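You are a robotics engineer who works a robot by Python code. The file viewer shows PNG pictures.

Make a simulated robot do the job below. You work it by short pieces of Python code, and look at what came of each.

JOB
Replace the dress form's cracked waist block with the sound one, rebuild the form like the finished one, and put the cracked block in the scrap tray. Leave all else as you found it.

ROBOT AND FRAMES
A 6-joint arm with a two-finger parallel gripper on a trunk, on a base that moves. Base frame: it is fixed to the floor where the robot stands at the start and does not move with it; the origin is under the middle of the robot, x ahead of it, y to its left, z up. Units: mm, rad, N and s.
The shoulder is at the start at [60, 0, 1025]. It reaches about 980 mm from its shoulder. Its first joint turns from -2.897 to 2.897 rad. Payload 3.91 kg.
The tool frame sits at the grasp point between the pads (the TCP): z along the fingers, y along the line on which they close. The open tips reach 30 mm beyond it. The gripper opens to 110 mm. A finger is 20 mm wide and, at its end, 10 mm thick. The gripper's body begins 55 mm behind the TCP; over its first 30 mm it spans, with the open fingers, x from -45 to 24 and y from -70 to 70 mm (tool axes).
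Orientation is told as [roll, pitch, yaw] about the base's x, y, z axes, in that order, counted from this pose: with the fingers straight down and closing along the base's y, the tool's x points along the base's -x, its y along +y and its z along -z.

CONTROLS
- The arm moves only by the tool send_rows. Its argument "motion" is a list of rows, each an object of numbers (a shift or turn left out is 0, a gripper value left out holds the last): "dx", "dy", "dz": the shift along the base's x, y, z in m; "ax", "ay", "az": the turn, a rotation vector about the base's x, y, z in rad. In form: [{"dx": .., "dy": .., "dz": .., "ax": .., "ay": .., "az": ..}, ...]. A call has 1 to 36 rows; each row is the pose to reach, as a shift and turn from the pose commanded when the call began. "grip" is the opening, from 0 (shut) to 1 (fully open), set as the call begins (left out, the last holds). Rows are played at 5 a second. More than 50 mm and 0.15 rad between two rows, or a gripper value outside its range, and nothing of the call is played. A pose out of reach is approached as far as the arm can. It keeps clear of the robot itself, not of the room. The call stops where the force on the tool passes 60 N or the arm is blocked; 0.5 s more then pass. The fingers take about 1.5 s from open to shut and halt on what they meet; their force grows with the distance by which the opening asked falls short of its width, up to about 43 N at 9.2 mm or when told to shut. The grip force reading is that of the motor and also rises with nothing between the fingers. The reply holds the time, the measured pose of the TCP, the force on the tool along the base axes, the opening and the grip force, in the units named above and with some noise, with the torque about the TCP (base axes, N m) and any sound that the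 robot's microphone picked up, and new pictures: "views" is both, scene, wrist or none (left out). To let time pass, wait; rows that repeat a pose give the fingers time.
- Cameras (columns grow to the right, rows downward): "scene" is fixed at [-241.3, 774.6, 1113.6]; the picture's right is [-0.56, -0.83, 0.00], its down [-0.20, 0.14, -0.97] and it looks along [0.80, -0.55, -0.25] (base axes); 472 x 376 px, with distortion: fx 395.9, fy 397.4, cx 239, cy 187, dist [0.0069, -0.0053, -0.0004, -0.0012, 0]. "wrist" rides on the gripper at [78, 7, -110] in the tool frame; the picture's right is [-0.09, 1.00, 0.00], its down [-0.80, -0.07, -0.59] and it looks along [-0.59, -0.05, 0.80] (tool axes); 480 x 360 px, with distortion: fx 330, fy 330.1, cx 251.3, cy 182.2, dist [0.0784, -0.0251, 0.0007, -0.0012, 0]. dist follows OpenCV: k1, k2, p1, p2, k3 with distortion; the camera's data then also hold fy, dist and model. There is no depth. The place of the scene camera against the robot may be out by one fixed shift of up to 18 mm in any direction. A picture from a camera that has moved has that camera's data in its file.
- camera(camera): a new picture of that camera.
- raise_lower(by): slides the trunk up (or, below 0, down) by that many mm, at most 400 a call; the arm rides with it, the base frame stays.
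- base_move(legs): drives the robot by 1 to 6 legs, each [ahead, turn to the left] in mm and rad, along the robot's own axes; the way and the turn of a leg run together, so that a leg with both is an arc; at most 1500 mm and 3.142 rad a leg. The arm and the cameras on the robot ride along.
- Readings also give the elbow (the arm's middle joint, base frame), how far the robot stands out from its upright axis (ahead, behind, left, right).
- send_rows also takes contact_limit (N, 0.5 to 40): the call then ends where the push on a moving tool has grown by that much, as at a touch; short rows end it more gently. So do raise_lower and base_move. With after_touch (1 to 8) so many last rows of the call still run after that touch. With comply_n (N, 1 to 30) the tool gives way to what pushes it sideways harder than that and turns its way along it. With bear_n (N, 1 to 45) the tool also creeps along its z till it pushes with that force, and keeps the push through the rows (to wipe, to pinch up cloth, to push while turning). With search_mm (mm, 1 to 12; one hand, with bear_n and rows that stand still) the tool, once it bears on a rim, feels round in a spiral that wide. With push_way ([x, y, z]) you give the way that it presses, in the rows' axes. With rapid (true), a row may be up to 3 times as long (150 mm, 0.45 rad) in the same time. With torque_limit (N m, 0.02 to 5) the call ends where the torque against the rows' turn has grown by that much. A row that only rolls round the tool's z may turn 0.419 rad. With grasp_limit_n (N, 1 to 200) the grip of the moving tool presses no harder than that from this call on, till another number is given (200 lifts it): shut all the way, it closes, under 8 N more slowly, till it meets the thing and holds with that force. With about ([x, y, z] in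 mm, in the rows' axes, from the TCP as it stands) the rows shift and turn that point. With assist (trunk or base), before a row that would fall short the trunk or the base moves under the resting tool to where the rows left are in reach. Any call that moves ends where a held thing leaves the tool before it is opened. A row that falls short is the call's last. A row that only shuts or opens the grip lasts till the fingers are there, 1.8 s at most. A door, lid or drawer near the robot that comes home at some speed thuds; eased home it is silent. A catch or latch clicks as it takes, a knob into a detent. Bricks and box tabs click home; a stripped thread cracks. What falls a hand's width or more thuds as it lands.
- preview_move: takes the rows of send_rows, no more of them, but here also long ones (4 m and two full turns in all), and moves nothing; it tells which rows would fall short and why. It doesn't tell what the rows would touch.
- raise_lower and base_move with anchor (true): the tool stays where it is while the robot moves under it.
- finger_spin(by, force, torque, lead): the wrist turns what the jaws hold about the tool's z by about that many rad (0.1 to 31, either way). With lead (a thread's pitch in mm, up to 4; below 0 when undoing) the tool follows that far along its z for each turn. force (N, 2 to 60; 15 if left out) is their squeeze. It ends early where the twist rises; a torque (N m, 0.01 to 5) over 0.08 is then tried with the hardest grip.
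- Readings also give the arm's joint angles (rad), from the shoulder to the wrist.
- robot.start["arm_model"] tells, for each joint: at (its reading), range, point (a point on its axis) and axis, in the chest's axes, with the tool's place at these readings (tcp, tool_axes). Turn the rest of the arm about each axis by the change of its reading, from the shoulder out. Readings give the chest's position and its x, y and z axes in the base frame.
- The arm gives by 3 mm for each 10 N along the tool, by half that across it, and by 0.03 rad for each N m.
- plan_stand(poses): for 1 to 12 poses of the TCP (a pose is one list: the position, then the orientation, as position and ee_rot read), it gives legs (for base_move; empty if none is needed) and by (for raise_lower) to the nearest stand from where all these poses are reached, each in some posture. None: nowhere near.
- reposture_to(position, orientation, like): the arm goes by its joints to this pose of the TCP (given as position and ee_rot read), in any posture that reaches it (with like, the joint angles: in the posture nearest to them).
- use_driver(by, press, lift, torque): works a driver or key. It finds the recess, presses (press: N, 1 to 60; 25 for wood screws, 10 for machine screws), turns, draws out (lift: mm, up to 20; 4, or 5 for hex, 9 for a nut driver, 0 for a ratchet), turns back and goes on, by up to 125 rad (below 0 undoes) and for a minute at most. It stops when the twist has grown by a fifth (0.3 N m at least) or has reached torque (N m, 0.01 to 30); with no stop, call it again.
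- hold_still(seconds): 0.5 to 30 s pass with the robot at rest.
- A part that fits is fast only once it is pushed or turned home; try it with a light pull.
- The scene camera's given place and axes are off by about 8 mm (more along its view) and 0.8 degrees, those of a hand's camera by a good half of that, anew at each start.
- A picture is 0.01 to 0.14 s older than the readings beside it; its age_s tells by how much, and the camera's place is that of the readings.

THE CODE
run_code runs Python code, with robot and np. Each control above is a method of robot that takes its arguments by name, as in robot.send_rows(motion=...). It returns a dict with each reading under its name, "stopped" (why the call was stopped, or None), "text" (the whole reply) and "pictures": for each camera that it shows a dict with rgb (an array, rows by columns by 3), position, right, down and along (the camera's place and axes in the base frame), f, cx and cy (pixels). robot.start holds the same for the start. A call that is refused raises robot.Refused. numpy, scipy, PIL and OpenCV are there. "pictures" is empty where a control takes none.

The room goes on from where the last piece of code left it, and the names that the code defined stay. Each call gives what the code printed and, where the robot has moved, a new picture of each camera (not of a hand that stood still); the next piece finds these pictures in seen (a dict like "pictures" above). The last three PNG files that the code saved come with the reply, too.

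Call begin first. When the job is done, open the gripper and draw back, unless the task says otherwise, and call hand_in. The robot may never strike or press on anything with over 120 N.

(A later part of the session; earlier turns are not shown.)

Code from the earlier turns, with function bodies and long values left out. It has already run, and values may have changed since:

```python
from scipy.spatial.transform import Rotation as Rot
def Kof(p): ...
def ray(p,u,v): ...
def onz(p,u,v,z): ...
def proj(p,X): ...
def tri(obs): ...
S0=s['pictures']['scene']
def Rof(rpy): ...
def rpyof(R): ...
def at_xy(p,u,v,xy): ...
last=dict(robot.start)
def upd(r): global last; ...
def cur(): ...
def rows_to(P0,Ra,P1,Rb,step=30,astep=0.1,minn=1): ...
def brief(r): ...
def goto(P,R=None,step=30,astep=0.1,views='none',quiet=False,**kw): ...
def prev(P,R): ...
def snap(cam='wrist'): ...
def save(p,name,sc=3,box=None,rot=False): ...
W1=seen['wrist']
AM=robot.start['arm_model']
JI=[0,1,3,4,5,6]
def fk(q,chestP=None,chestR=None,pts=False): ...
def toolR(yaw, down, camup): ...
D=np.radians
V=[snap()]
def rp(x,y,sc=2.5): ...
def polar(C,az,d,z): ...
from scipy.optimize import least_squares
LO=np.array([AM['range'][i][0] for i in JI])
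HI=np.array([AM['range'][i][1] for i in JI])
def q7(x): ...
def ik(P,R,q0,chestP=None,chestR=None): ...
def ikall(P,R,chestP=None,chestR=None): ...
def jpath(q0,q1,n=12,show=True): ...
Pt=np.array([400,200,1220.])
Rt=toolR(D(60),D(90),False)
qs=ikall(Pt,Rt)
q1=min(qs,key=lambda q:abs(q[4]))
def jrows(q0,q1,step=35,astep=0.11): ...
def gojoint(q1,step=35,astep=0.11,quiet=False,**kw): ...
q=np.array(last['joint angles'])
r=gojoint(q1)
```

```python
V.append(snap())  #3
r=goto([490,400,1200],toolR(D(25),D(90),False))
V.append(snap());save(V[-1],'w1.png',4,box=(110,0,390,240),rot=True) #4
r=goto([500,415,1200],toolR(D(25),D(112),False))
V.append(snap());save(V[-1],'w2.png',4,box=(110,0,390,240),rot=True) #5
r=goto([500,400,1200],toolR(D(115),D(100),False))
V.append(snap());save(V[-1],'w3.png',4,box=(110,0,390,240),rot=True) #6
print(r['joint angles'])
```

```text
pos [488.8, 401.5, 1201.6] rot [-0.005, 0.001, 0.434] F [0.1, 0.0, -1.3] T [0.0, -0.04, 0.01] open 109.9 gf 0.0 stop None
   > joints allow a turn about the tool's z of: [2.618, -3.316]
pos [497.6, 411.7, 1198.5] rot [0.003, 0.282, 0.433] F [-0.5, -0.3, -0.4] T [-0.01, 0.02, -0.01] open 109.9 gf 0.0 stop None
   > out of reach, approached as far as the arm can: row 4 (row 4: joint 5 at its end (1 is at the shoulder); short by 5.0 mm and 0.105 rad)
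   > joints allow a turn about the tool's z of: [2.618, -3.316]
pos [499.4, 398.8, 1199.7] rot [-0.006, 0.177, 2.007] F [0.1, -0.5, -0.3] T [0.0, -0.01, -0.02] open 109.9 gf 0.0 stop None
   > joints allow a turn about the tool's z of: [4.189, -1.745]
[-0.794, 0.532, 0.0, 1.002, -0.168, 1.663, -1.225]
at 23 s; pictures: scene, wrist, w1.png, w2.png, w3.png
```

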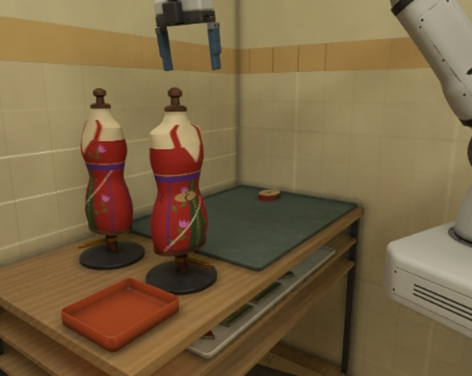

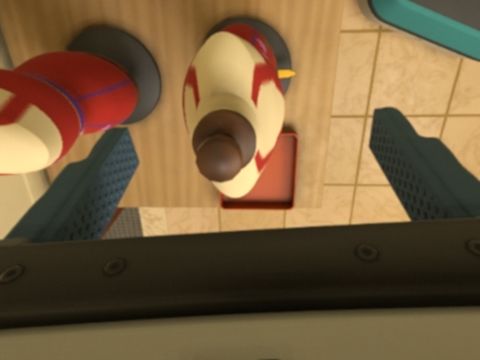

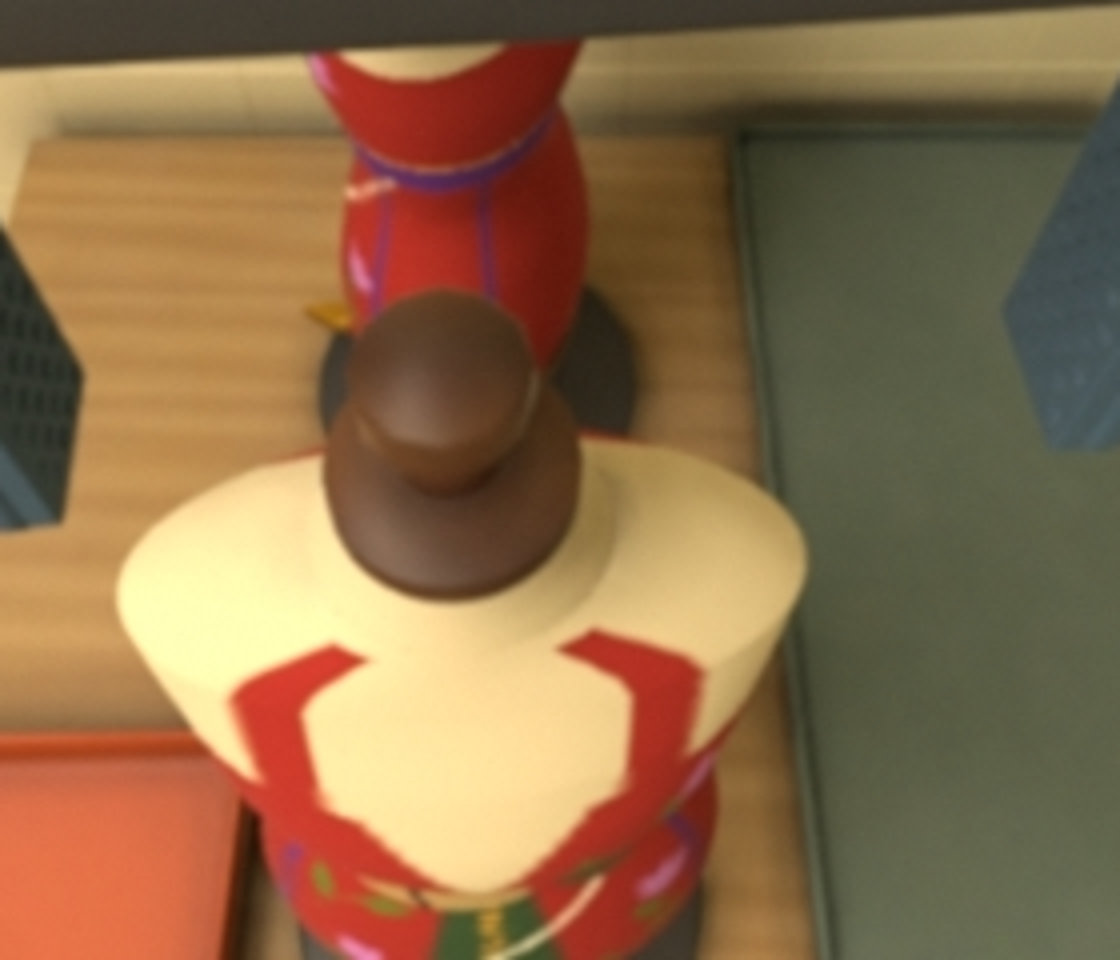

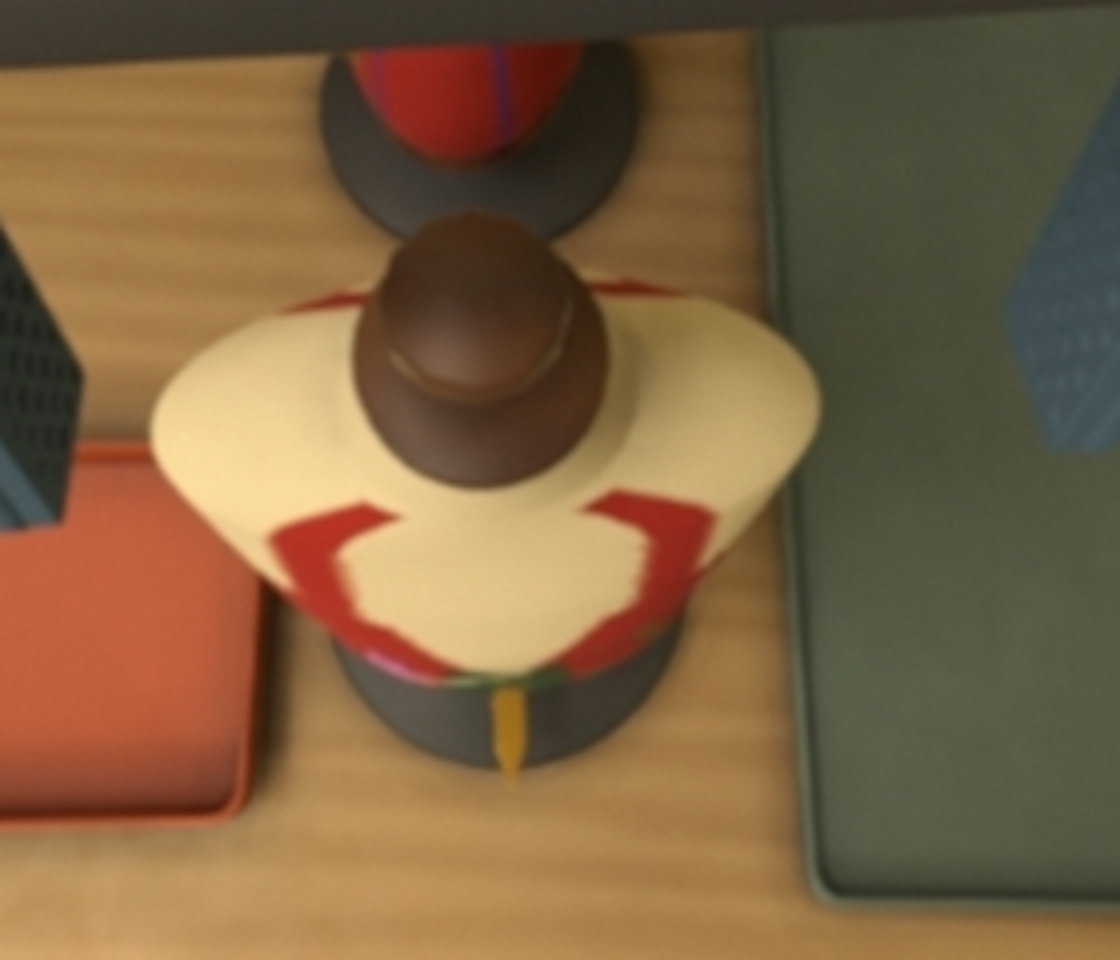

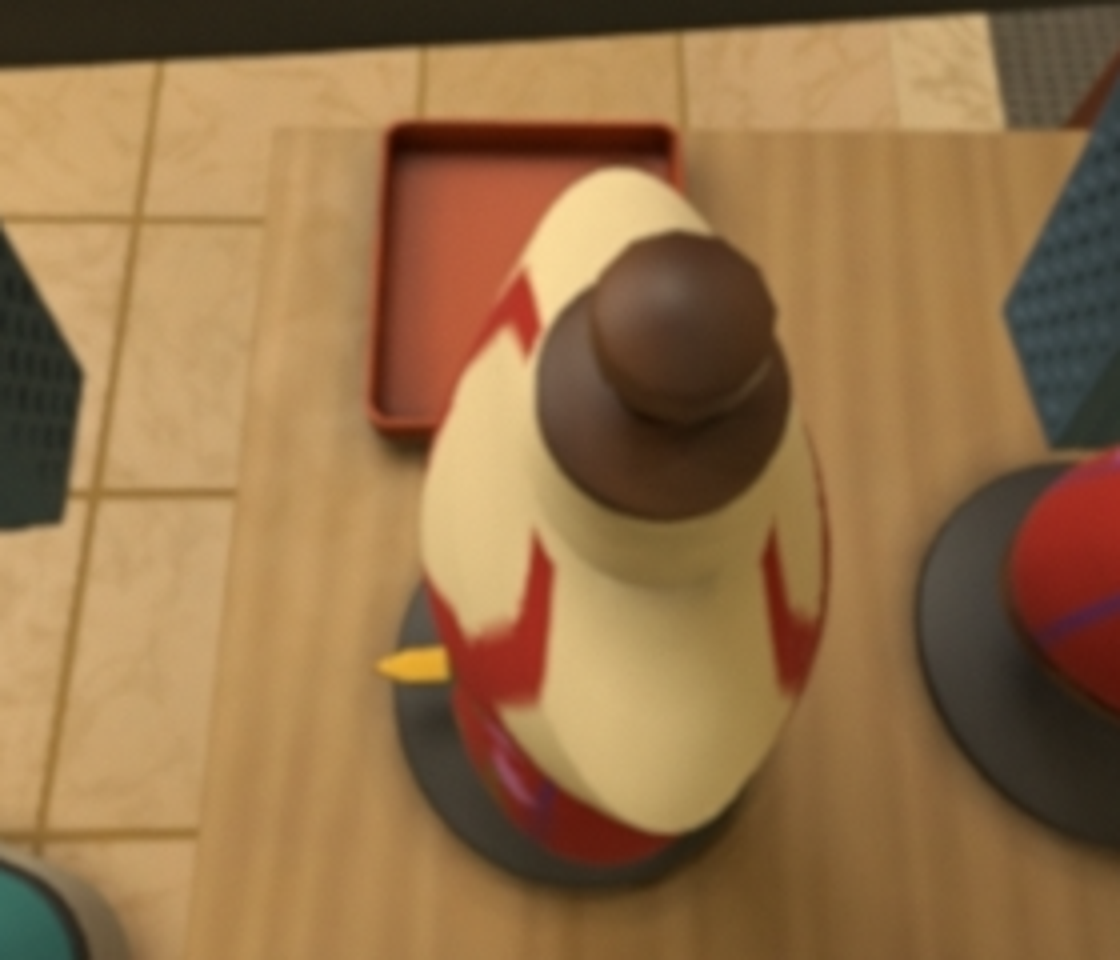

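```python
r=goto([505,415,1200],toolR(D(25),D(90),False),quiet=True)
r=goto([505,430,1200],toolR(D(-65),D(90),False))
V.append(snap());save(V[-1],'w1.png',4,box=(110,0,390,240),rot=True) #7
print(r['joint angles'])
r=goto([520,420,1200],toolR(D(-120),D(90),False))
V.append(snap());save(V[-1],'w2.png',4,box=(110,0,390,240),rot=True) #8
print(r['joint angles'])
```

```text
pos [505.2, 429.8, 1200.3] rot [0.0, -0.002, -1.133] F [-0.5, 0.2, 1.3] T [0.0, 0.0, -0.01] open 109.9 gf 0.0 stop None
   > joints allow a turn about the tool's z of: [1.047, -4.887]
[-0.77, 0.586, 0.0, 0.901, -0.002, 1.655, 1.902]
pos [518.4, 420.7, 1200.5] rot [-0.009, 0.006, -2.09] F [0.3, 0.7, 0.0] T [-0.02, -0.01, 0.01] open 109.9 gf 0.1 stop None
   > joints allow a turn about the tool's z of: [0.175, -5.76]
[-0.738, 0.602, 0.0, 0.878, 0.01, 1.662, 2.829]
at 33 s; pictures: scene, wrist, w1.png, w2.png
```

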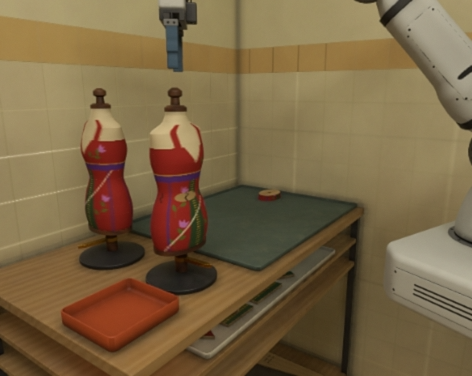

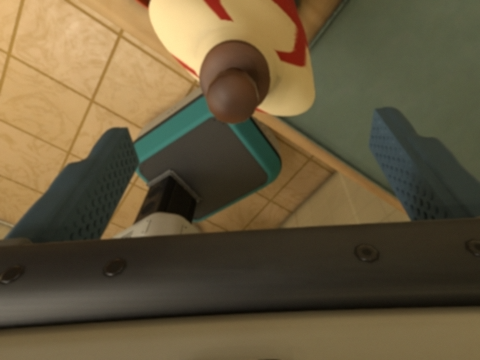

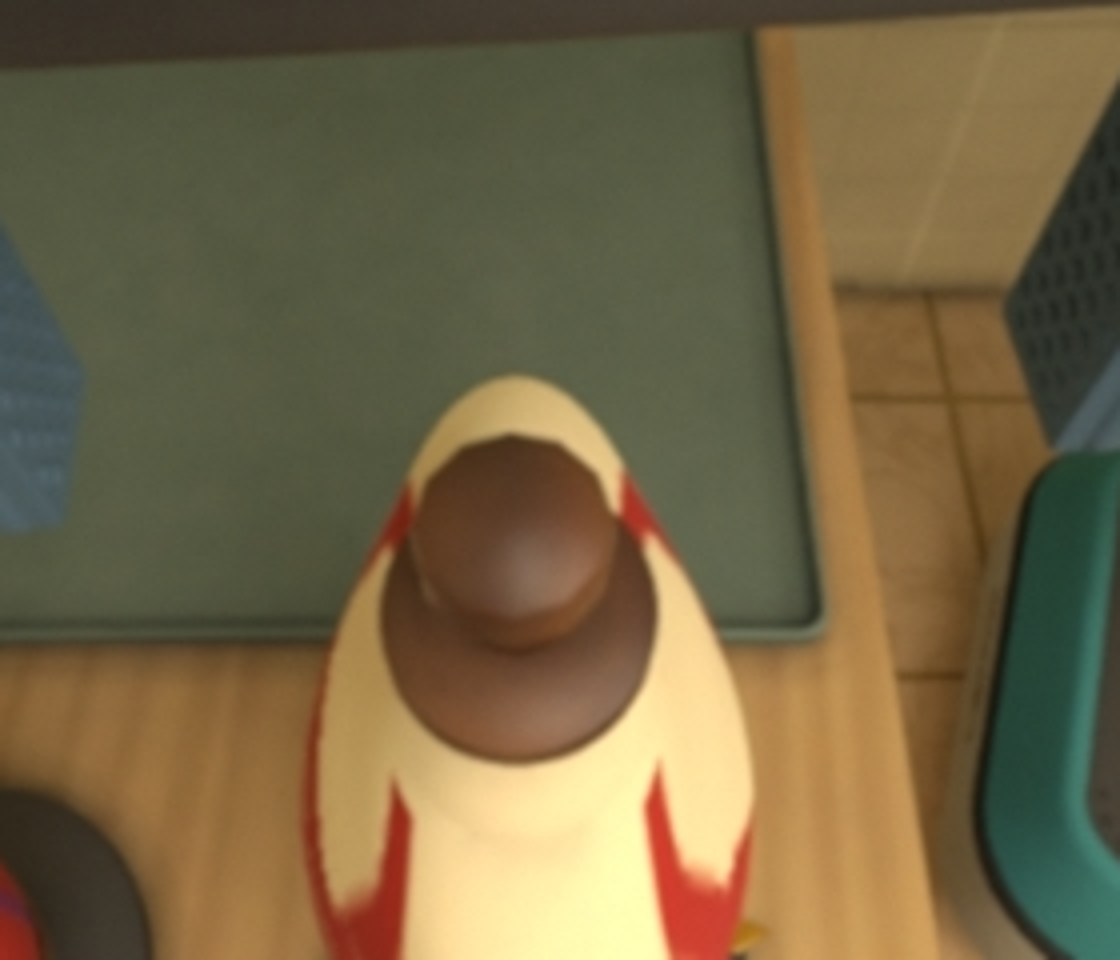

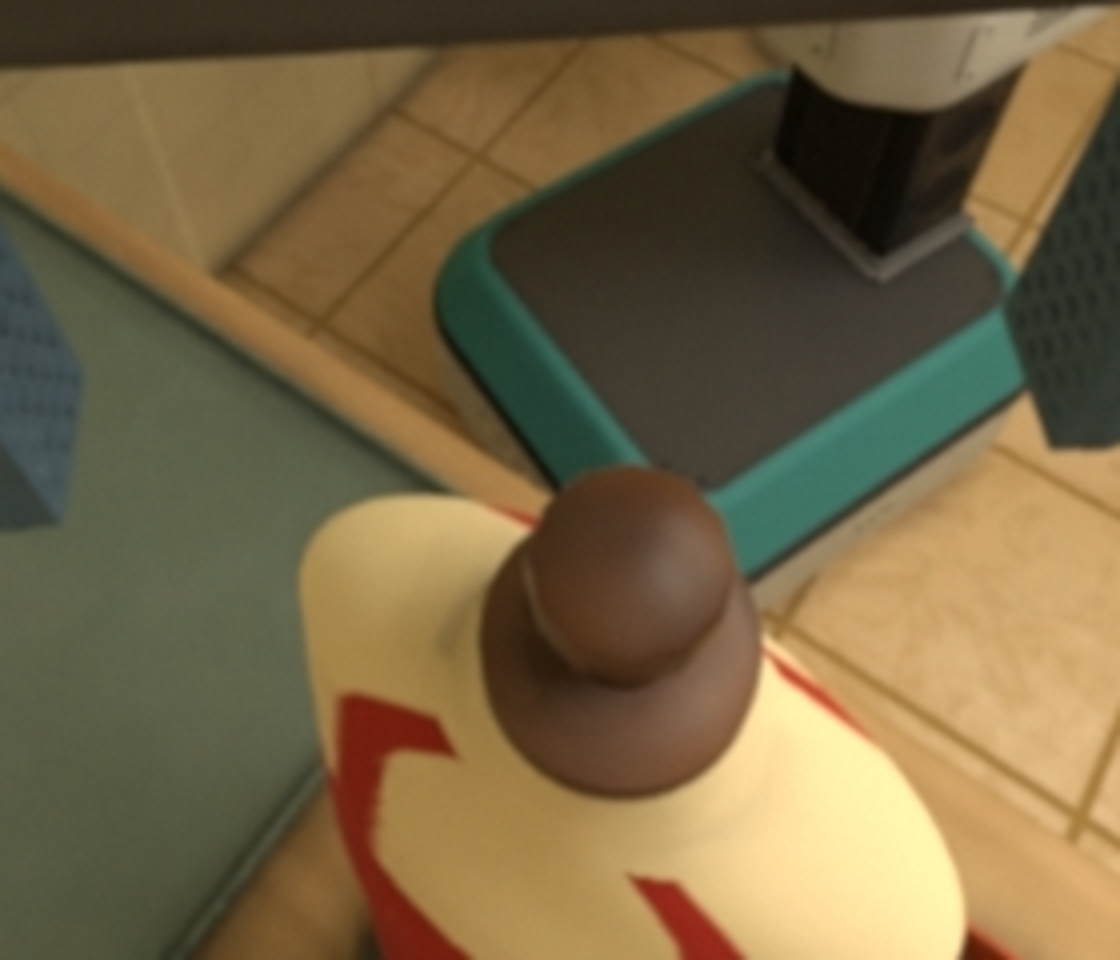

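```python
r=goto([560,250,1200],toolR(D(-30),D(90),False),quiet=True)
r=goto([720,0,1000],toolR(D(-20),D(85),False))
V.append(snap());save(V[-1],'w1.png',2.5,rot=True) #9
print(r['joint angles'])
```

```text
pos [720.5, 0.1, 999.6] rot [0.003, -0.092, -0.35] F [0.1, 0.1, 0.2] T [-0.02, 0.02, 0.02] open 109.9 gf 0.1 stop None
   > joints allow a turn about the tool's z of: [2.618, -3.316]
[-0.009, 0.696, 0.0, 1.258, -0.035, 1.1, 0.375]
at 39 s; pictures: scene, wrist, w1.png
```

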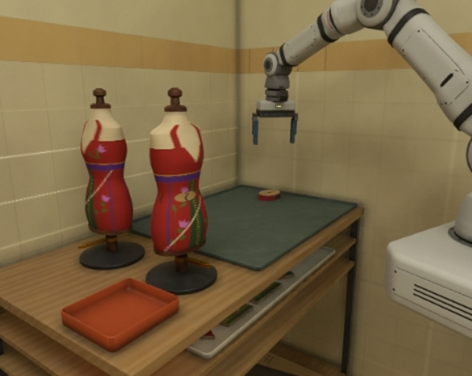

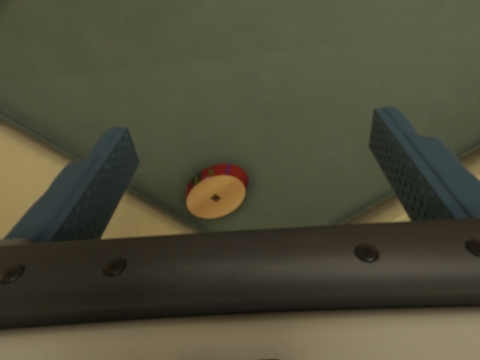

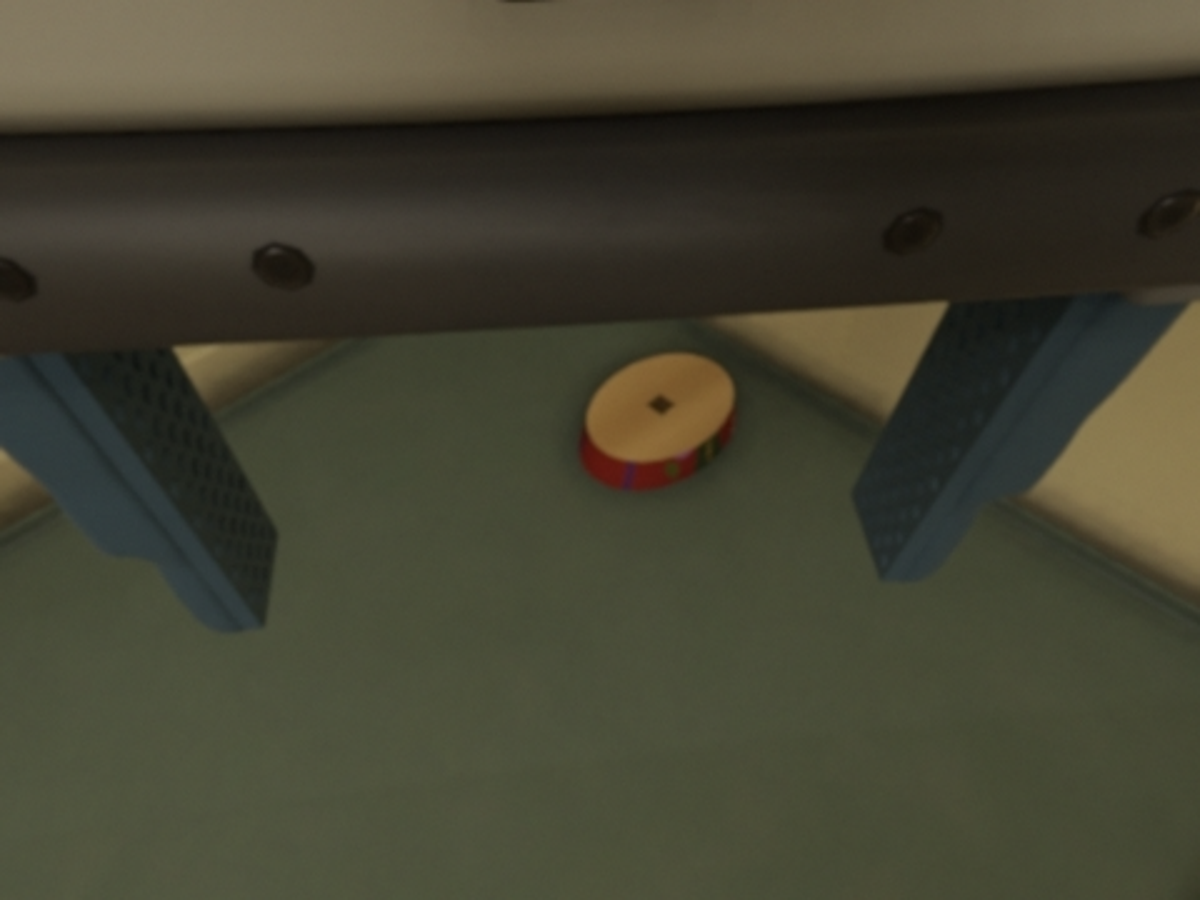

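```python
X,e=tri([(W1,168.5,202.5),(V[9],*rp(659.5,404))]);print(X,e)
for (x,y) in [(720,330),(880,435),(1100,555),(350,340),(100,490)]: print(onz(V[9],*rp(x,y),715))
r=goto([820,-90,860],toolR(D(-20),D(80),False))
V.append(snap());save(V[-1],'w1.png',4,box=(110,0,390,240),rot=True) #10
print(r['joint angles'])
```

```text
[ 944.02 -164.32  733.35] [0.6, 0.6]
[1005.49 -248.54  715.  ]
[ 877.21 -284.13  715.  ]
[ 757.19 -331.61  715.  ]
[1108.41   -8.82  715.  ]
[1039.64  158.02  715.  ]
pos [820.5, -90.3, 859.4] rot [0.003, -0.169, -0.352] F [0.8, 0.1, 0.8] T [0.0, -0.03, 0.03] open 109.9 gf 0.1 stop None
   > joints allow a turn about the tool's z of: [2.618, -3.142]
[0.106, 1.114, 0.0, 0.848, -0.047, 1.016, 0.265]
at 41 s; pictures: scene, wrist, w1.png
```

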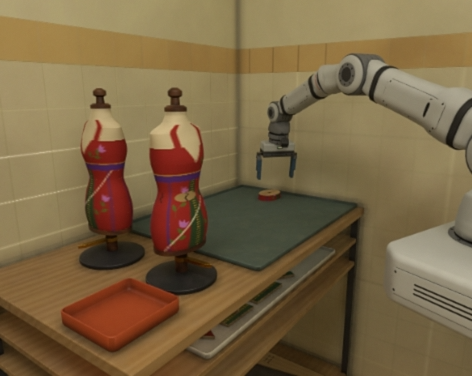

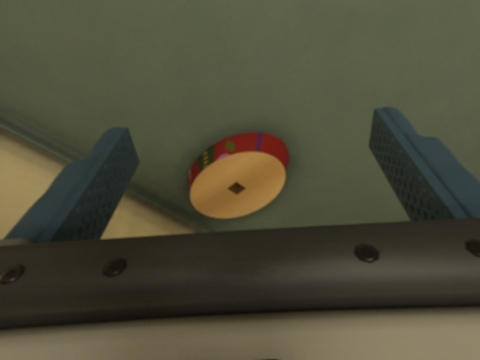

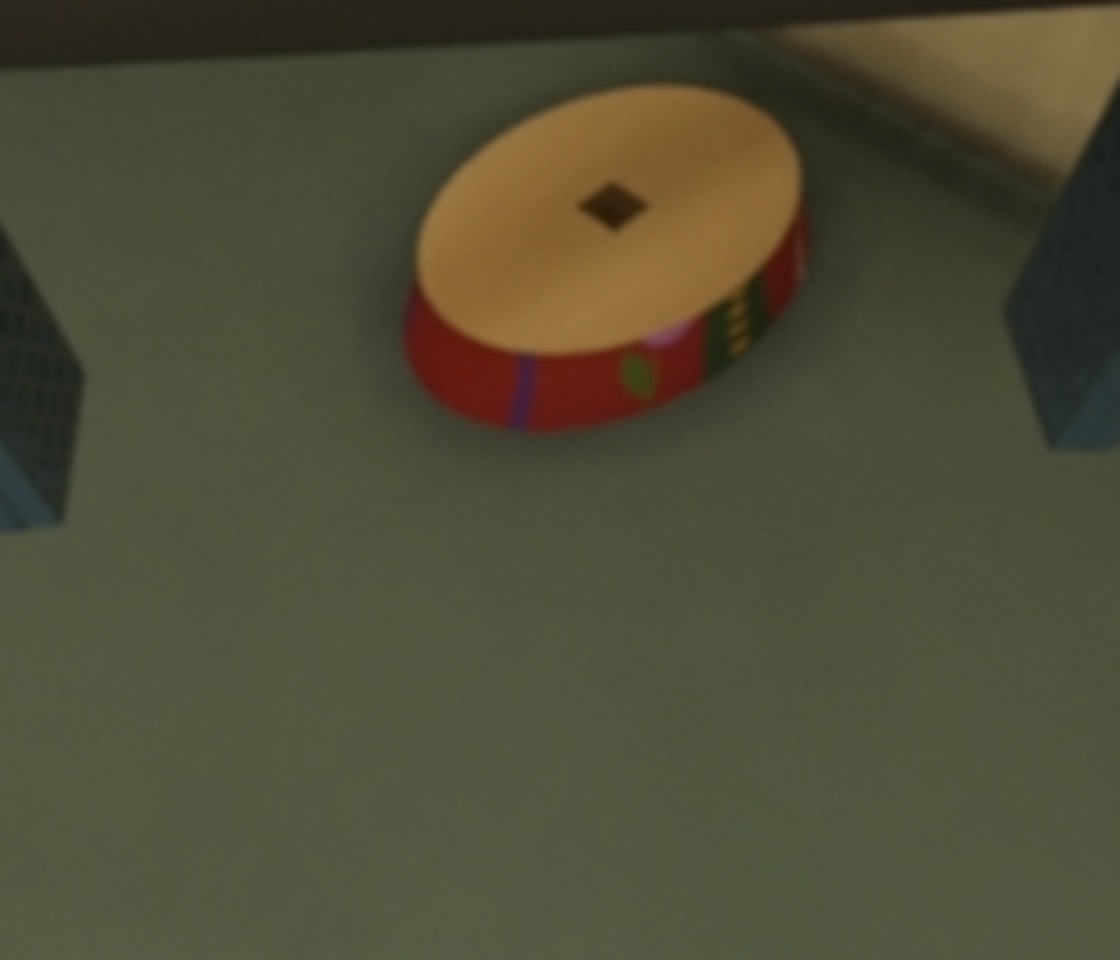

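```python
def cp(x,y): return (389-((x+0.5)/4-0.5),239-((y+0.5)/4-0.5))
r=goto([860,-140,830],toolR(D(20),D(75),False))
V.append(snap());save(V[-1],'w1.png',4,box=(110,0,390,240),rot=True) #11
print(r['joint angles'])
r=goto([895,-100,830],toolR(D(-65),D(85),False))
V.append(snap());save(V[-1],'w2.png',4,box=(110,0,390,240),rot=True) #12
print(r['joint angles'])
```

```text
pos [857.9, -141.3, 830.4] rot [-0.009, -0.265, 0.353] F [0.5, 0.3, 0.9] T [-0.03, 0.01, 0.03] open 109.9 gf 0.2 stop None
   > joints allow a turn about the tool's z of: [3.491, -2.269]
[0.208, 1.316, 0.0, 0.518, 0.152, 1.082, -0.616]
pos [867.0, -128.5, 831.7] rot [0.025, -0.222, -0.065] F [0.1, -1.0, 1.0] T [0.01, -0.02, 0.0] open 109.9 gf 0.0 stop None
   > out of reach, approached as far as the arm can: row 5 (row 5: the arm is stretched; short by 4.0 mm and 0.087 rad)
   > joints allow a turn about the tool's z of: [3.142, -2.793]
[0.169, 1.45, 0.0, 0.208, 0.051, 1.267, -0.117]
at 45 s; pictures: scene, wrist, w1.png, w2.png
```

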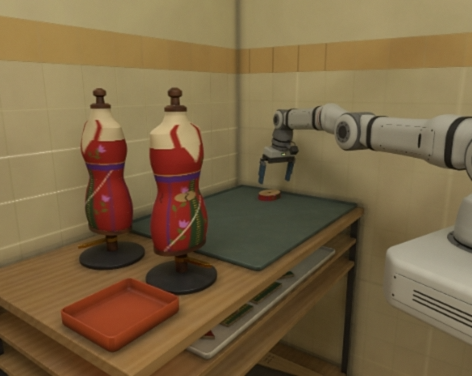

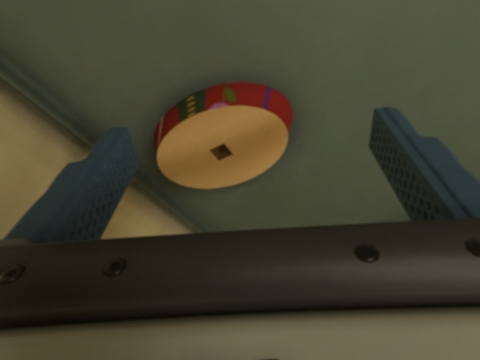

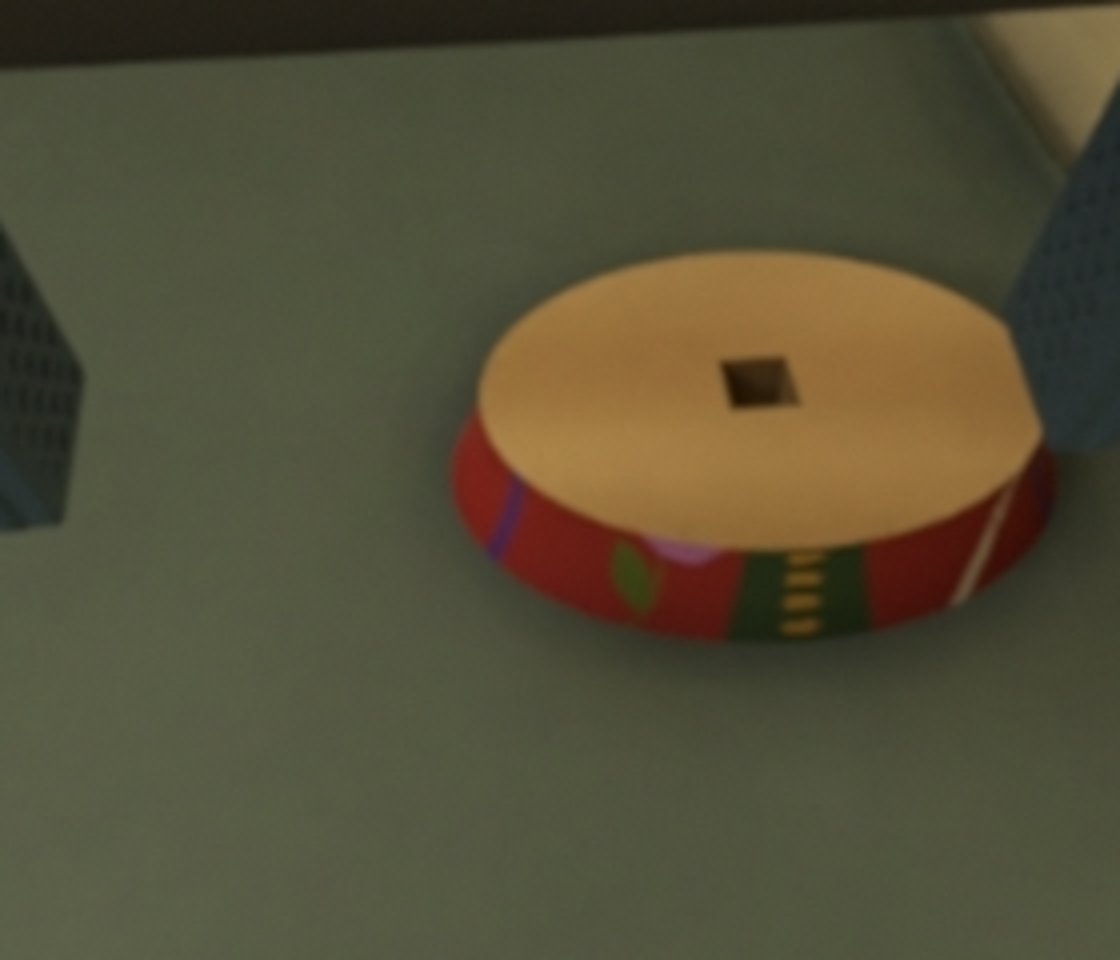

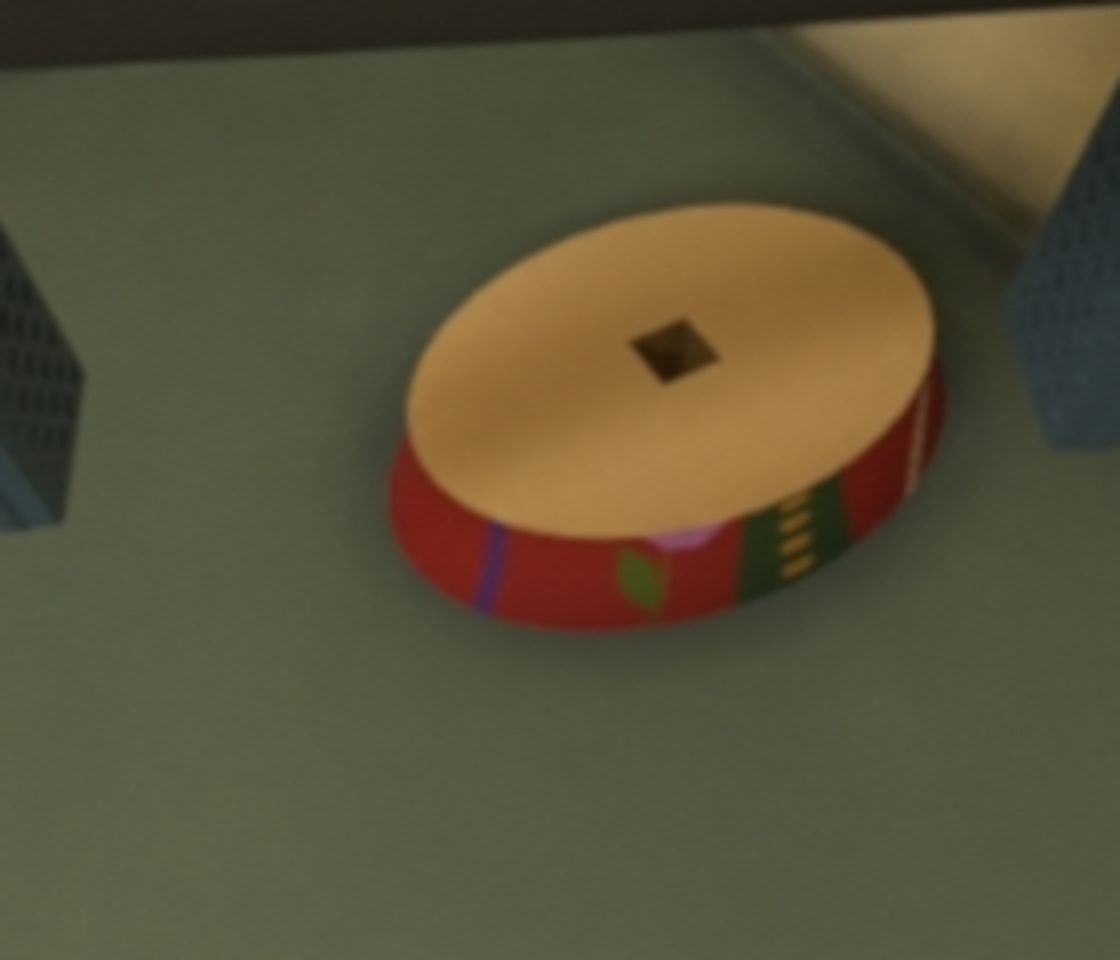

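```python
obs={
'h1':[(V[10],*cp(578,206)),(V[11],*cp(720,360)),(V[12],*cp(629,342))],
'h2':[(V[10],*cp(614,181)),(V[11],*cp(787,356)),(V[12],*cp(683,318))],
'h3':[(V[10],*cp(650,205)),(V[11],*cp(801,405)),(V[12],*cp(721,358))],
'h4':[(V[10],*cp(615,232)),(V[11],*cp(731,409)),(V[12],*cp(667,384))],
'hc':[(W1,168.5,202.5),(V[9],*rp(659.5,404)),(V[10],*cp(614,206)),(V[11],*cp(760,382.5)),(V[12],*cp(675,350.5))],
'FRi':[(V[4],*cp(367,660)),(V[5],*cp(400,518)),(V[7],*cp(660,762))],
'FRo':[(V[4],*cp(333,644)),(V[5],*cp(362,501)),(V[7],*cp(645,805))],
'FLi':[(V[4],*cp(557,649)),(V[5],*cp(581,511)),(V[6],*cp(536,530)),(V[0],*rp(565,511))],
'FLo':[(V[4],*cp(595,629)),(V[5],*cp(613,491)),(V[6],*cp(553,567)),(V[0],*rp(585,511))],
'BLi':[(V[6],*cp(775,522)),(V[8],*cp(458,759))],
'BLo':[(V[6],*cp(762,560)),(V[8],*cp(437,718))],
'BRi':[(V[7],*cp(393,775)),(V[8],*cp(627,874))],
'BRo':[(V[7],*cp(412,820)),(V[8],*cp(680,884))],
'Vn':[(V[0],*rp(513,686)),(V[1],*rp(522,450)),(V[2],*cp(443,330))],
'ptr':[(V[5],*cp(513,785)),(V[6],*cp(374,667)),(V[7],*cp(770,932)),(V[3],298,115)],
'knob':[(V[4],*cp(443,368)),(V[5],*cp(477,307)),(V[6],*cp(684,327)),(V[7],*cp(515,535)),(V[8],*cp(628,575)),(V[0],*rp(553,373))],
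}
def corr(p,h):
    R=np.array([p['right'],p['down'],p['along']]).T
    q=dict(p);q['position']=np.array(p['position'])+R@h[:3]
    R2=R@Rot.from_rotvec(h[3:6]).as_matrix()
    q['right'],q['down'],q['along']=R2.T
    return q
def bundle(obs):
    names=list(obs);X0=np.array([tri(obs[n])[0] for n in names])
    def f(x):
        h=x[:6];X=x[6:].reshape(-1,3);out=[h[:3]/4*0.7,h[3:]/0.008*0.7]
        for n,Xi in zip(names,X):
            for p,u,v in obs[n]: out.append(proj(corr(p,h),Xi)[0]-[u,v])
        return np.concatenate(out)
    s_=least_squares(f,np.r_[np.zeros(6),X0.ravel()],loss='soft_l1',x_scale=np.r_[1,1,1,.003,.003,.003,np.ones(X0.size)])
    h=s_.x[:6];X=dict(zip(names,s_.x[6:].reshape(-1,3)))
    cov=np.linalg.inv(s_.jac.T@s_.jac)*0.5
    print('h',h[:3],np.degrees(h[3:]),'sd',np.sqrt(np.diag(cov))[:3],np.degrees(np.sqrt(np.diag(cov))[3:6]))
    for n in names: print(n,X[n],[np.round(proj(corr(p,h),X[n])[0]-[u,v],1).tolist() for p,u,v in obs[n]])
    return h,X
H,XX=bundle(obs)
```

```text
h [0.79 1.68 3.13] [ 0.32  0.08 -0.23] sd [0.4  0.73 1.7 ] [0.1  0.1  0.19]
h1 [ 939.15 -148.46  743.69] [[0.1, -0.0], [-0.1, 0.3], [-0.1, -0.3]]
h2 [ 944.26 -160.08  742.8 ] [[0.4, -0.0], [0.1, 0.3], [-0.6, -0.3]]
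h3 [ 933.23 -164.32  742.37] [[0.0, -0.2], [-0.2, 0.7], [-0.0, -0.6]]
h4 [ 927.69 -152.7   743.6 ] [[-0.3, 0.0], [-0.5, 0.5], [0.6, -0.6]]
hc [ 935.85 -156.41  743.21] [[0.5, 0.9], [0.0, -0.3], [-0.2, -0.0], [-0.1, 0.4], [-0.1, -0.5]]
FRi [ 483.98  434.12 1065.3 ] [[-0.1, 0.6], [-0.3, -0.6], [-0.0, -0.3]]
FRo [ 484.43  441.6  1065.21] [[0.4, 0.6], [-1.0, -0.9], [0.1, -0.2]]
FLi [ 497.81  402.23 1063.56] [[-0.0, -0.1], [-0.2, -0.1], [-0.1, 0.3], [-0.2, -0.1]]
FLo [ 503.8   396.96 1063.28] [[0.2, -0.1], [-1.1, -0.2], [-0.8, 0.2], [0.9, -0.1]]
BLi [ 540.56  420.29 1062.41] [[0.3, 0.2], [0.3, -0.1]]
BLo [ 540.09  412.3  1062.65] [[0.4, 0.3], [0.5, -0.1]]
BRi [ 526.97  452.02 1064.87] [[0.0, -0.0], [0.0, 0.0]]
BRo [ 520.79  457.97 1066.23] [[0.3, -0.5], [0.2, 0.5]]
Vn [467.41 408.5  986.57] [[0.0, -0.1], [-0.0, -0.6], [0.0, 0.6]]
ptr [435.53 395.16 770.84] [[0.2, -0.2], [-0.1, -0.0], [0.0, 0.1], [-0.2, 0.0]]
knob [ 512.81  427.64 1124.57] [[0.1, -2.0], [-0.2, 0.1], [-0.2, 1.4], [0.8, -0.3], [0.3, 0.9], [-0.6, -0.1]]
at 45 s; pictures: none, as the robot has not moved
```

```python
YAW=D(22.7)
e1=np.array([np.cos(YAW),np.sin(YAW),0]);e2=np.array([-np.sin(YAW),np.cos(YAW),0]);ez=np.array([0,0,1.])
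def T(u,w,z): return u*e1+w*e2+z*ez
def uw(P): P=np.array(P);return np.array([P@e1,P@e2,P[2]])
def C(p): return corr(p,H)
C1=np.array([512.4,427.2,0]);print('form',uw(C1),'blk',uw(XX['hc']))
print('matcorner',uw(tri([(C(V[5]),*cp(815,897)),(C(V[7]),*cp(826,638)),(C(V[3]),254,48)])[0]))
for nm,p,pts in [('matback',V[4],[cp(740,128),cp(1100,128)]),('tableback',V[4],[cp(40,140),cp(700,137)]),('tablefront',V[7],[cp(800,40),cp(935,950)]),('tableleft',V[6],[cp(275,128),cp(900,128)]),('matright',V[9],[rp(720,330),rp(880,435),rp(1100,555)])]:
    print(nm,[uw(onz(C(p),*a,720)) for a in pts])
print('tray',[uw(onz(C(V[6]),*cp(*a),745)) for a in [(385,122),(680,122),(365,425)]],[uw(onz(C(V[5]),*cp(*a),745)) for a in [(245,815),(150,445)]])
print('knob2',uw(tri([(C(V[0]),*rp(729,345)),(S0,99.3,92.3)])[0]))
RG=toolR(YAW+D(90),D(25),True)
for cz in (1024,900):
  for P in [T(637,190,900),T(637,190,1160),T(637,50,1160),T(600,-30,745),T(840,-30,745),T(600,-330,745),T(840,-330,745),T(610,400,780)]:
    print(cz,uw(P),ikall(P,RG,np.array([0,0,cz]),np.eye(3)))
```

```text
form [637.57 196.37   0.  ] blk [ 802.99 -505.45  743.21]
matcorner [507.74  75.93 725.14]
matback [array([1028.35,   47.83,  720.  ]), array([1019.01, -158.82,  720.  ])]
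tableback [array([1034.96,  450.05,  720.  ]), array([1022.54,   71.86,  720.  ])]
tablefront [array([ 459.61, -293.06,  720.  ]), array([483.78, 196.93, 720.  ])]
tableleft [array([492.67, 474.1 , 720.  ]), array([819.65, 464.24, 720.  ])]
matright [array([ 829.27, -608.44,  720.  ]), array([ 700.19, -593.33,  720.  ]), array([ 573.68, -591.99,  720.  ])]
tray [array([552.09, 461.27, 745.  ]), array([700.58, 456.9 , 745.  ]), array([545.34, 303.6 , 745.  ])] [array([548.22, 302.06, 745.  ]), array([696.01, 349.1 , 745.  ])]
knob2 [ 853.23  198.48 1111.53]
1024 [637. 190. 900.] [array([-0.44,  0.86,  0.  ,  1.63, -1.81, -1.2 , -2.43]), array([-0.44,  0.86,  0.  ,  1.63,  1.33,  1.2 ,  0.71])]
1024 [ 637.  190. 1160.] [array([-0.44,  0.51,  0.  ,  1.46, -1.96, -1.37, -1.92]), array([-0.44,  0.51,  0.  ,  1.46,  1.18,  1.37,  1.22])]
1024 [ 637.   50. 1160.] [array([-0.2 ,  0.53,  0.  ,  1.42, -2.04, -1.57, -2.  ]), array([-0.2 ,  0.53,  0.  ,  1.42,  1.1 ,  1.57,  1.14])]
1024 [600. -30. 745.] [array([-0.06,  1.16,  0.  ,  1.53, -2.06, -1.32, -2.7 ]), array([-0.06,  1.16,  0.  ,  1.53,  1.08,  1.32,  0.44])]
1024 [840. -30. 745.] []
1024 [ 600. -330.  745.] [array([ 0.34,  1.55,  0.  ,  0.58, -2.36, -1.87, -2.42]), array([0.34, 1.55, 0.  , 0.58, 0.78, 1.87, 0.72])]
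1024 [ 840. -330.  745.] []
1024 [610. 400. 780.] [array([-0.8 ,  1.13,  0.  ,  1.46, -1.47, -0.99, -2.53]), array([-0.8 ,  1.13,  0.  ,  1.46,  1.67,  0.99,  0.61])]
900 [637. 190. 900.] [array([-0.44,  0.66,  0.  ,  1.61, -1.89, -1.26, -2.2 ]), array([-0.44,  0.66,  0.  ,  1.61,  1.25,  1.26,  0.94])]
900 [ 637.  190. 1160.] [array([-0.44,  0.46,  0.  ,  1.2 , -2.  , -1.49, -1.63]), array([-0.44,  0.46,  0.  ,  1.2 ,  1.14,  1.49,  1.51])]
900 [ 637.   50. 1160.] [array([-0.2 ,  0.49,  0.  ,  1.16, -2.02, -1.71, -1.72]), array([-0.2 ,  0.49,  0.  ,  1.16,  1.12,  1.71,  1.42])]
900 [600. -30. 745.] [array([-0.06,  0.91,  0.  ,  1.64, -2.09, -1.39, -2.57]), array([-0.06,  0.91,  0.  ,  1.64,  1.05,  1.39,  0.57])]
900 [840. -30. 745.] []
900 [ 600. -330.  745.] [array([ 0.34,  1.28,  0.  ,  0.81, -2.35, -1.9 , -2.39]), array([0.34, 1.28, 0.  , 0.81, 0.79, 1.9 , 0.75])]
900 [ 840. -330.  745.] []
900 [610. 400. 780.] [array([-0.8 ,  0.89,  0.  ,  1.55, -1.58, -0.99, -2.34]), array([-0.8 ,  0.89,  0.  ,  1.55,  1.57,  0.98,  0.8 ])]
at 45 s; pictures: none, as the robot has not moved
```

```python
r=goto([700,-60,950],toolR(D(0),D(85),False),quiet=True)
r=goto([340,220,1220],toolR(D(38),D(90),False));print(r['stands out'],r['joint angles'])
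r=upd(robot.base_move(legs=[[0,D(-67.3)-0.003],[130,0]]));print(r['text'])
```

```text
pos [337.6, 221.3, 1221.9] rot [-0.001, 0.004, 0.667] F [-0.9, -0.7, 1.3] T [-0.01, -0.03, -0.01] open 109.9 gf 0.0 stop None
   > joints allow a turn about the tool's z of: [2.967, -2.967]
[394.0, 260.0, 282.0, 263.0] [-0.668, -0.133, 0.0, 1.773, 0.0, 1.506, 0.0]
time_s: 55.7
position: [385.7, -345.0, 1221.0]
ee_rot: [0.003, 0.008, -0.502]
force: [0.7, 0.0, 0.4]
wrist_torque: [0.0, -0.01, -0.04]
opening: 109.9
grip_force: 0.0
joint angles: [-0.667, -0.133, 0.0, 1.775, 0.003, 1.504, -0.002]
elbow: [60.5, -166.2, 1413.4]
trunk travel left (down, up): [-439.0, 171.0]
robot x, y, heading: [50.0, -117.3, -1.167]
stands out: [395.0, 260.0, 282.0, 263.0]
chest position: [51.6, -119.0, 1014.2]
chest axes: [[0.3892, -0.9212, 0.0003], [0.9212, 0.3892, -0.0001], [0.0, 0.0003, 1.0]]
at 56 s; pictures: scene, wrist
```

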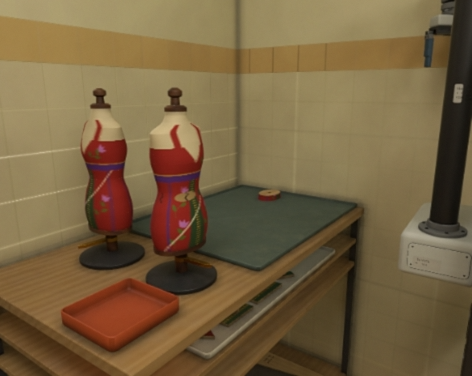

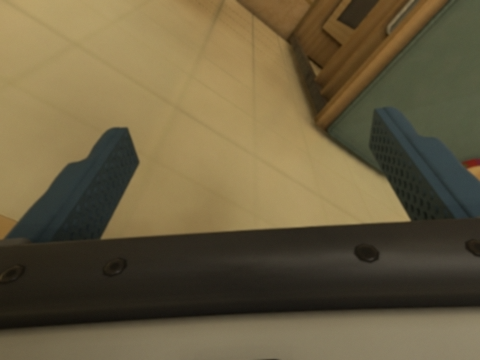

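```python
r=upd(robot.base_move(legs=[[0,YAW+1.167],[120,0]]));print(r['text'])
print(uw(r['chest position']))
```

```text
time_s: 61.3
position: [396.4, 254.8, 1221.9]
ee_rot: [0.003, 0.005, 1.047]
force: [0.6, -0.6, 0.7]
wrist_torque: [0.03, -0.02, 0.02]
opening: 109.9
grip_force: 0.1
joint angles: [-0.667, -0.133, 0.0, 1.775, 0.003, 1.504, -0.002]
elbow: [209.8, -65.2, 1416.5]
trunk travel left (down, up): [-439.0, 171.0]
robot x, y, heading: [161.6, -74.0, 0.376]
stands out: [394.0, 260.0, 282.0, 263.0]
chest position: [162.0, -74.4, 1014.6]
chest axes: [[0.9292, 0.3697, 0.0002], [-0.3697, 0.9292, 0.0], [-0.0002, 0.0, 1.0]]
[ 120.74 -131.15 1014.6 ]
at 61 s; pictures: scene, wrist
```

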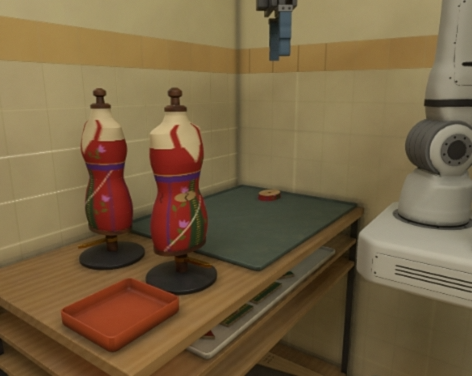

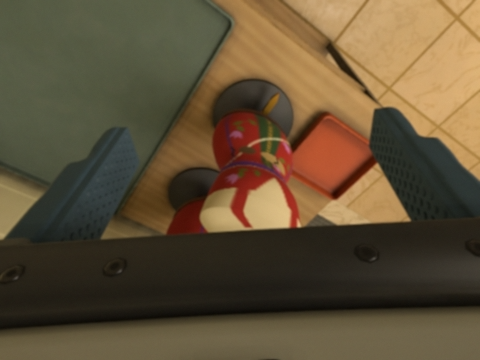

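```python
p=C(snap());print(proj(p,[XX['ptr'],XX['Vn']]))
save(p,'w1.png',5,box=(190,60,330,240))
cR=np.array(last['chest axes']).T;cP=np.array(last['chest position'])
for cz in (1014,930):
  cp_=np.r_[cP[:2],cz]
  for P in [T(637,190,900),T(637,190,1160),T(637,50,1160),T(610,380,780)]+[T(u,w,748) for u in (580,700,820) for w in (-10,-150,-290)]:
    print(cz,uw(P),*ik(P,RG,[0,1,0,1.5,1.1,1.3,0.7],cp_,cR))
  print(ik(T(803,-500,745),toolR(YAW-D(90),D(70),False),[0.4,1,0,1.,0,1.3,0.7],cp_,cR))
```

```text
[[278.58  92.96]
 [274.08 177.9 ]]
1014 [637. 190. 900.] [-0.31  0.68  0.    2.01  1.63  1.05  0.5 ] 1.6567792515556154e-15
1014 [ 637.  190. 1160.] [-0.31  0.25  0.    1.83  1.3   1.12  1.19] 1.2783480201197978e-09
1014 [ 637.   50. 1160.] [-0.01  0.2   0.    1.89  1.18  1.36  1.09] 5.693582261437093e-10
1014 [610. 380. 780.] [-0.67  1.02  0.    1.72  2.01  0.92  0.4 ] 1.9459394701287732e-10
1014 [580. -10. 748.] [0.14 0.99 0.   2.12 1.4  1.14 0.04] 1.951103343207751e-12
1014 [ 580. -150.  748.] [0.45 1.01 0.   1.99 1.05 1.2  0.14] 1.2720728623117345e-09
1014 [ 580. -290.  748.] [0.69 1.07 0.   1.73 0.78 1.36 0.26] 8.482544438691542e-12
1014 [700. -10. 748.] [0.1  1.07 0.   1.75 1.31 1.2  0.35] 2.9487851238163702e-15
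1014 [ 700. -150.  748.] [0.36 1.11 0.   1.62 1.06 1.31 0.4 ] 3.9271239116771876e-15
1014 [ 700. -290.  748.] [0.57 1.2  0.   1.35 0.86 1.49 0.48] 1.850520469831932e-12
1014 [820. -10. 748.] [0.08 1.24 0.   1.26 1.23 1.28 0.67] 7.475202816253321e-12
1014 [ 820. -150.  748.] [0.29 1.3  0.   1.11 1.06 1.44 0.7 ] 1.2672180926568958e-12
1014 [ 820. -290.  748.] [0.48 1.47 0.   0.72 0.93 1.68 0.81] 2.182428815915237e-12
(array([ 0.43,  1.15,  0.  ,  1.11, -0.45,  0.78,  1.43]), np.float64(7.065137049181894e-15))
930 [637. 190. 900.] [-0.31  0.5   0.    2.    1.52  1.05  0.71] 8.007982371129793e-10
930 [ 637.  190. 1160.] [-0.31  0.19  0.    1.68  1.21  1.19  1.42] 8.472787762253205e-16
930 [ 637.   50. 1160.] [-0.01  0.14  0.    1.74  1.15  1.45  1.29] 1.4290325020408067e-09
930 [610. 380. 780.] [-0.67  0.84  0.    1.78  1.93  0.88  0.54] 6.56817629465414e-11
930 [580. -10. 748.] [0.14 0.76 0.   2.21 1.34 1.17 0.18] 3.203136145017692e-11
930 [ 580. -150.  748.] [0.45 0.8  0.   2.07 1.01 1.27 0.25] 1.3508995043242757e-10
930 [ 580. -290.  748.] [0.69 0.89 0.   1.81 0.77 1.44 0.33] 4.383687502572171e-12
930 [700. -10. 748.] [0.1  0.88 0.   1.82 1.27 1.23 0.46] 1.735366479873141e-15
930 [ 700. -150.  748.] [0.36 0.93 0.   1.7  1.04 1.36 0.49] 3.85349334318811e-09
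930 [ 700. -290.  748.] [0.57 1.04 0.   1.44 0.86 1.55 0.54] 6.894315894151456e-14
930 [820. -10. 748.] [0.08 1.07 0.   1.35 1.2  1.31 0.75] 5.5534818201248244e-09
930 [ 820. -150.  748.] [0.29 1.14 0.   1.2  1.05 1.47 0.76] 1.5359067220479113e-15
930 [ 820. -290.  748.] [0.48 1.29 0.   0.86 0.94 1.7  0.84] 1.31498136648856e-10
(array([ 0.43,  1.02,  0.  ,  1.14, -0.41,  0.88,  1.37]), np.float64(7.867935088564878e-11))
at 61 s; pictures: w1.png
```

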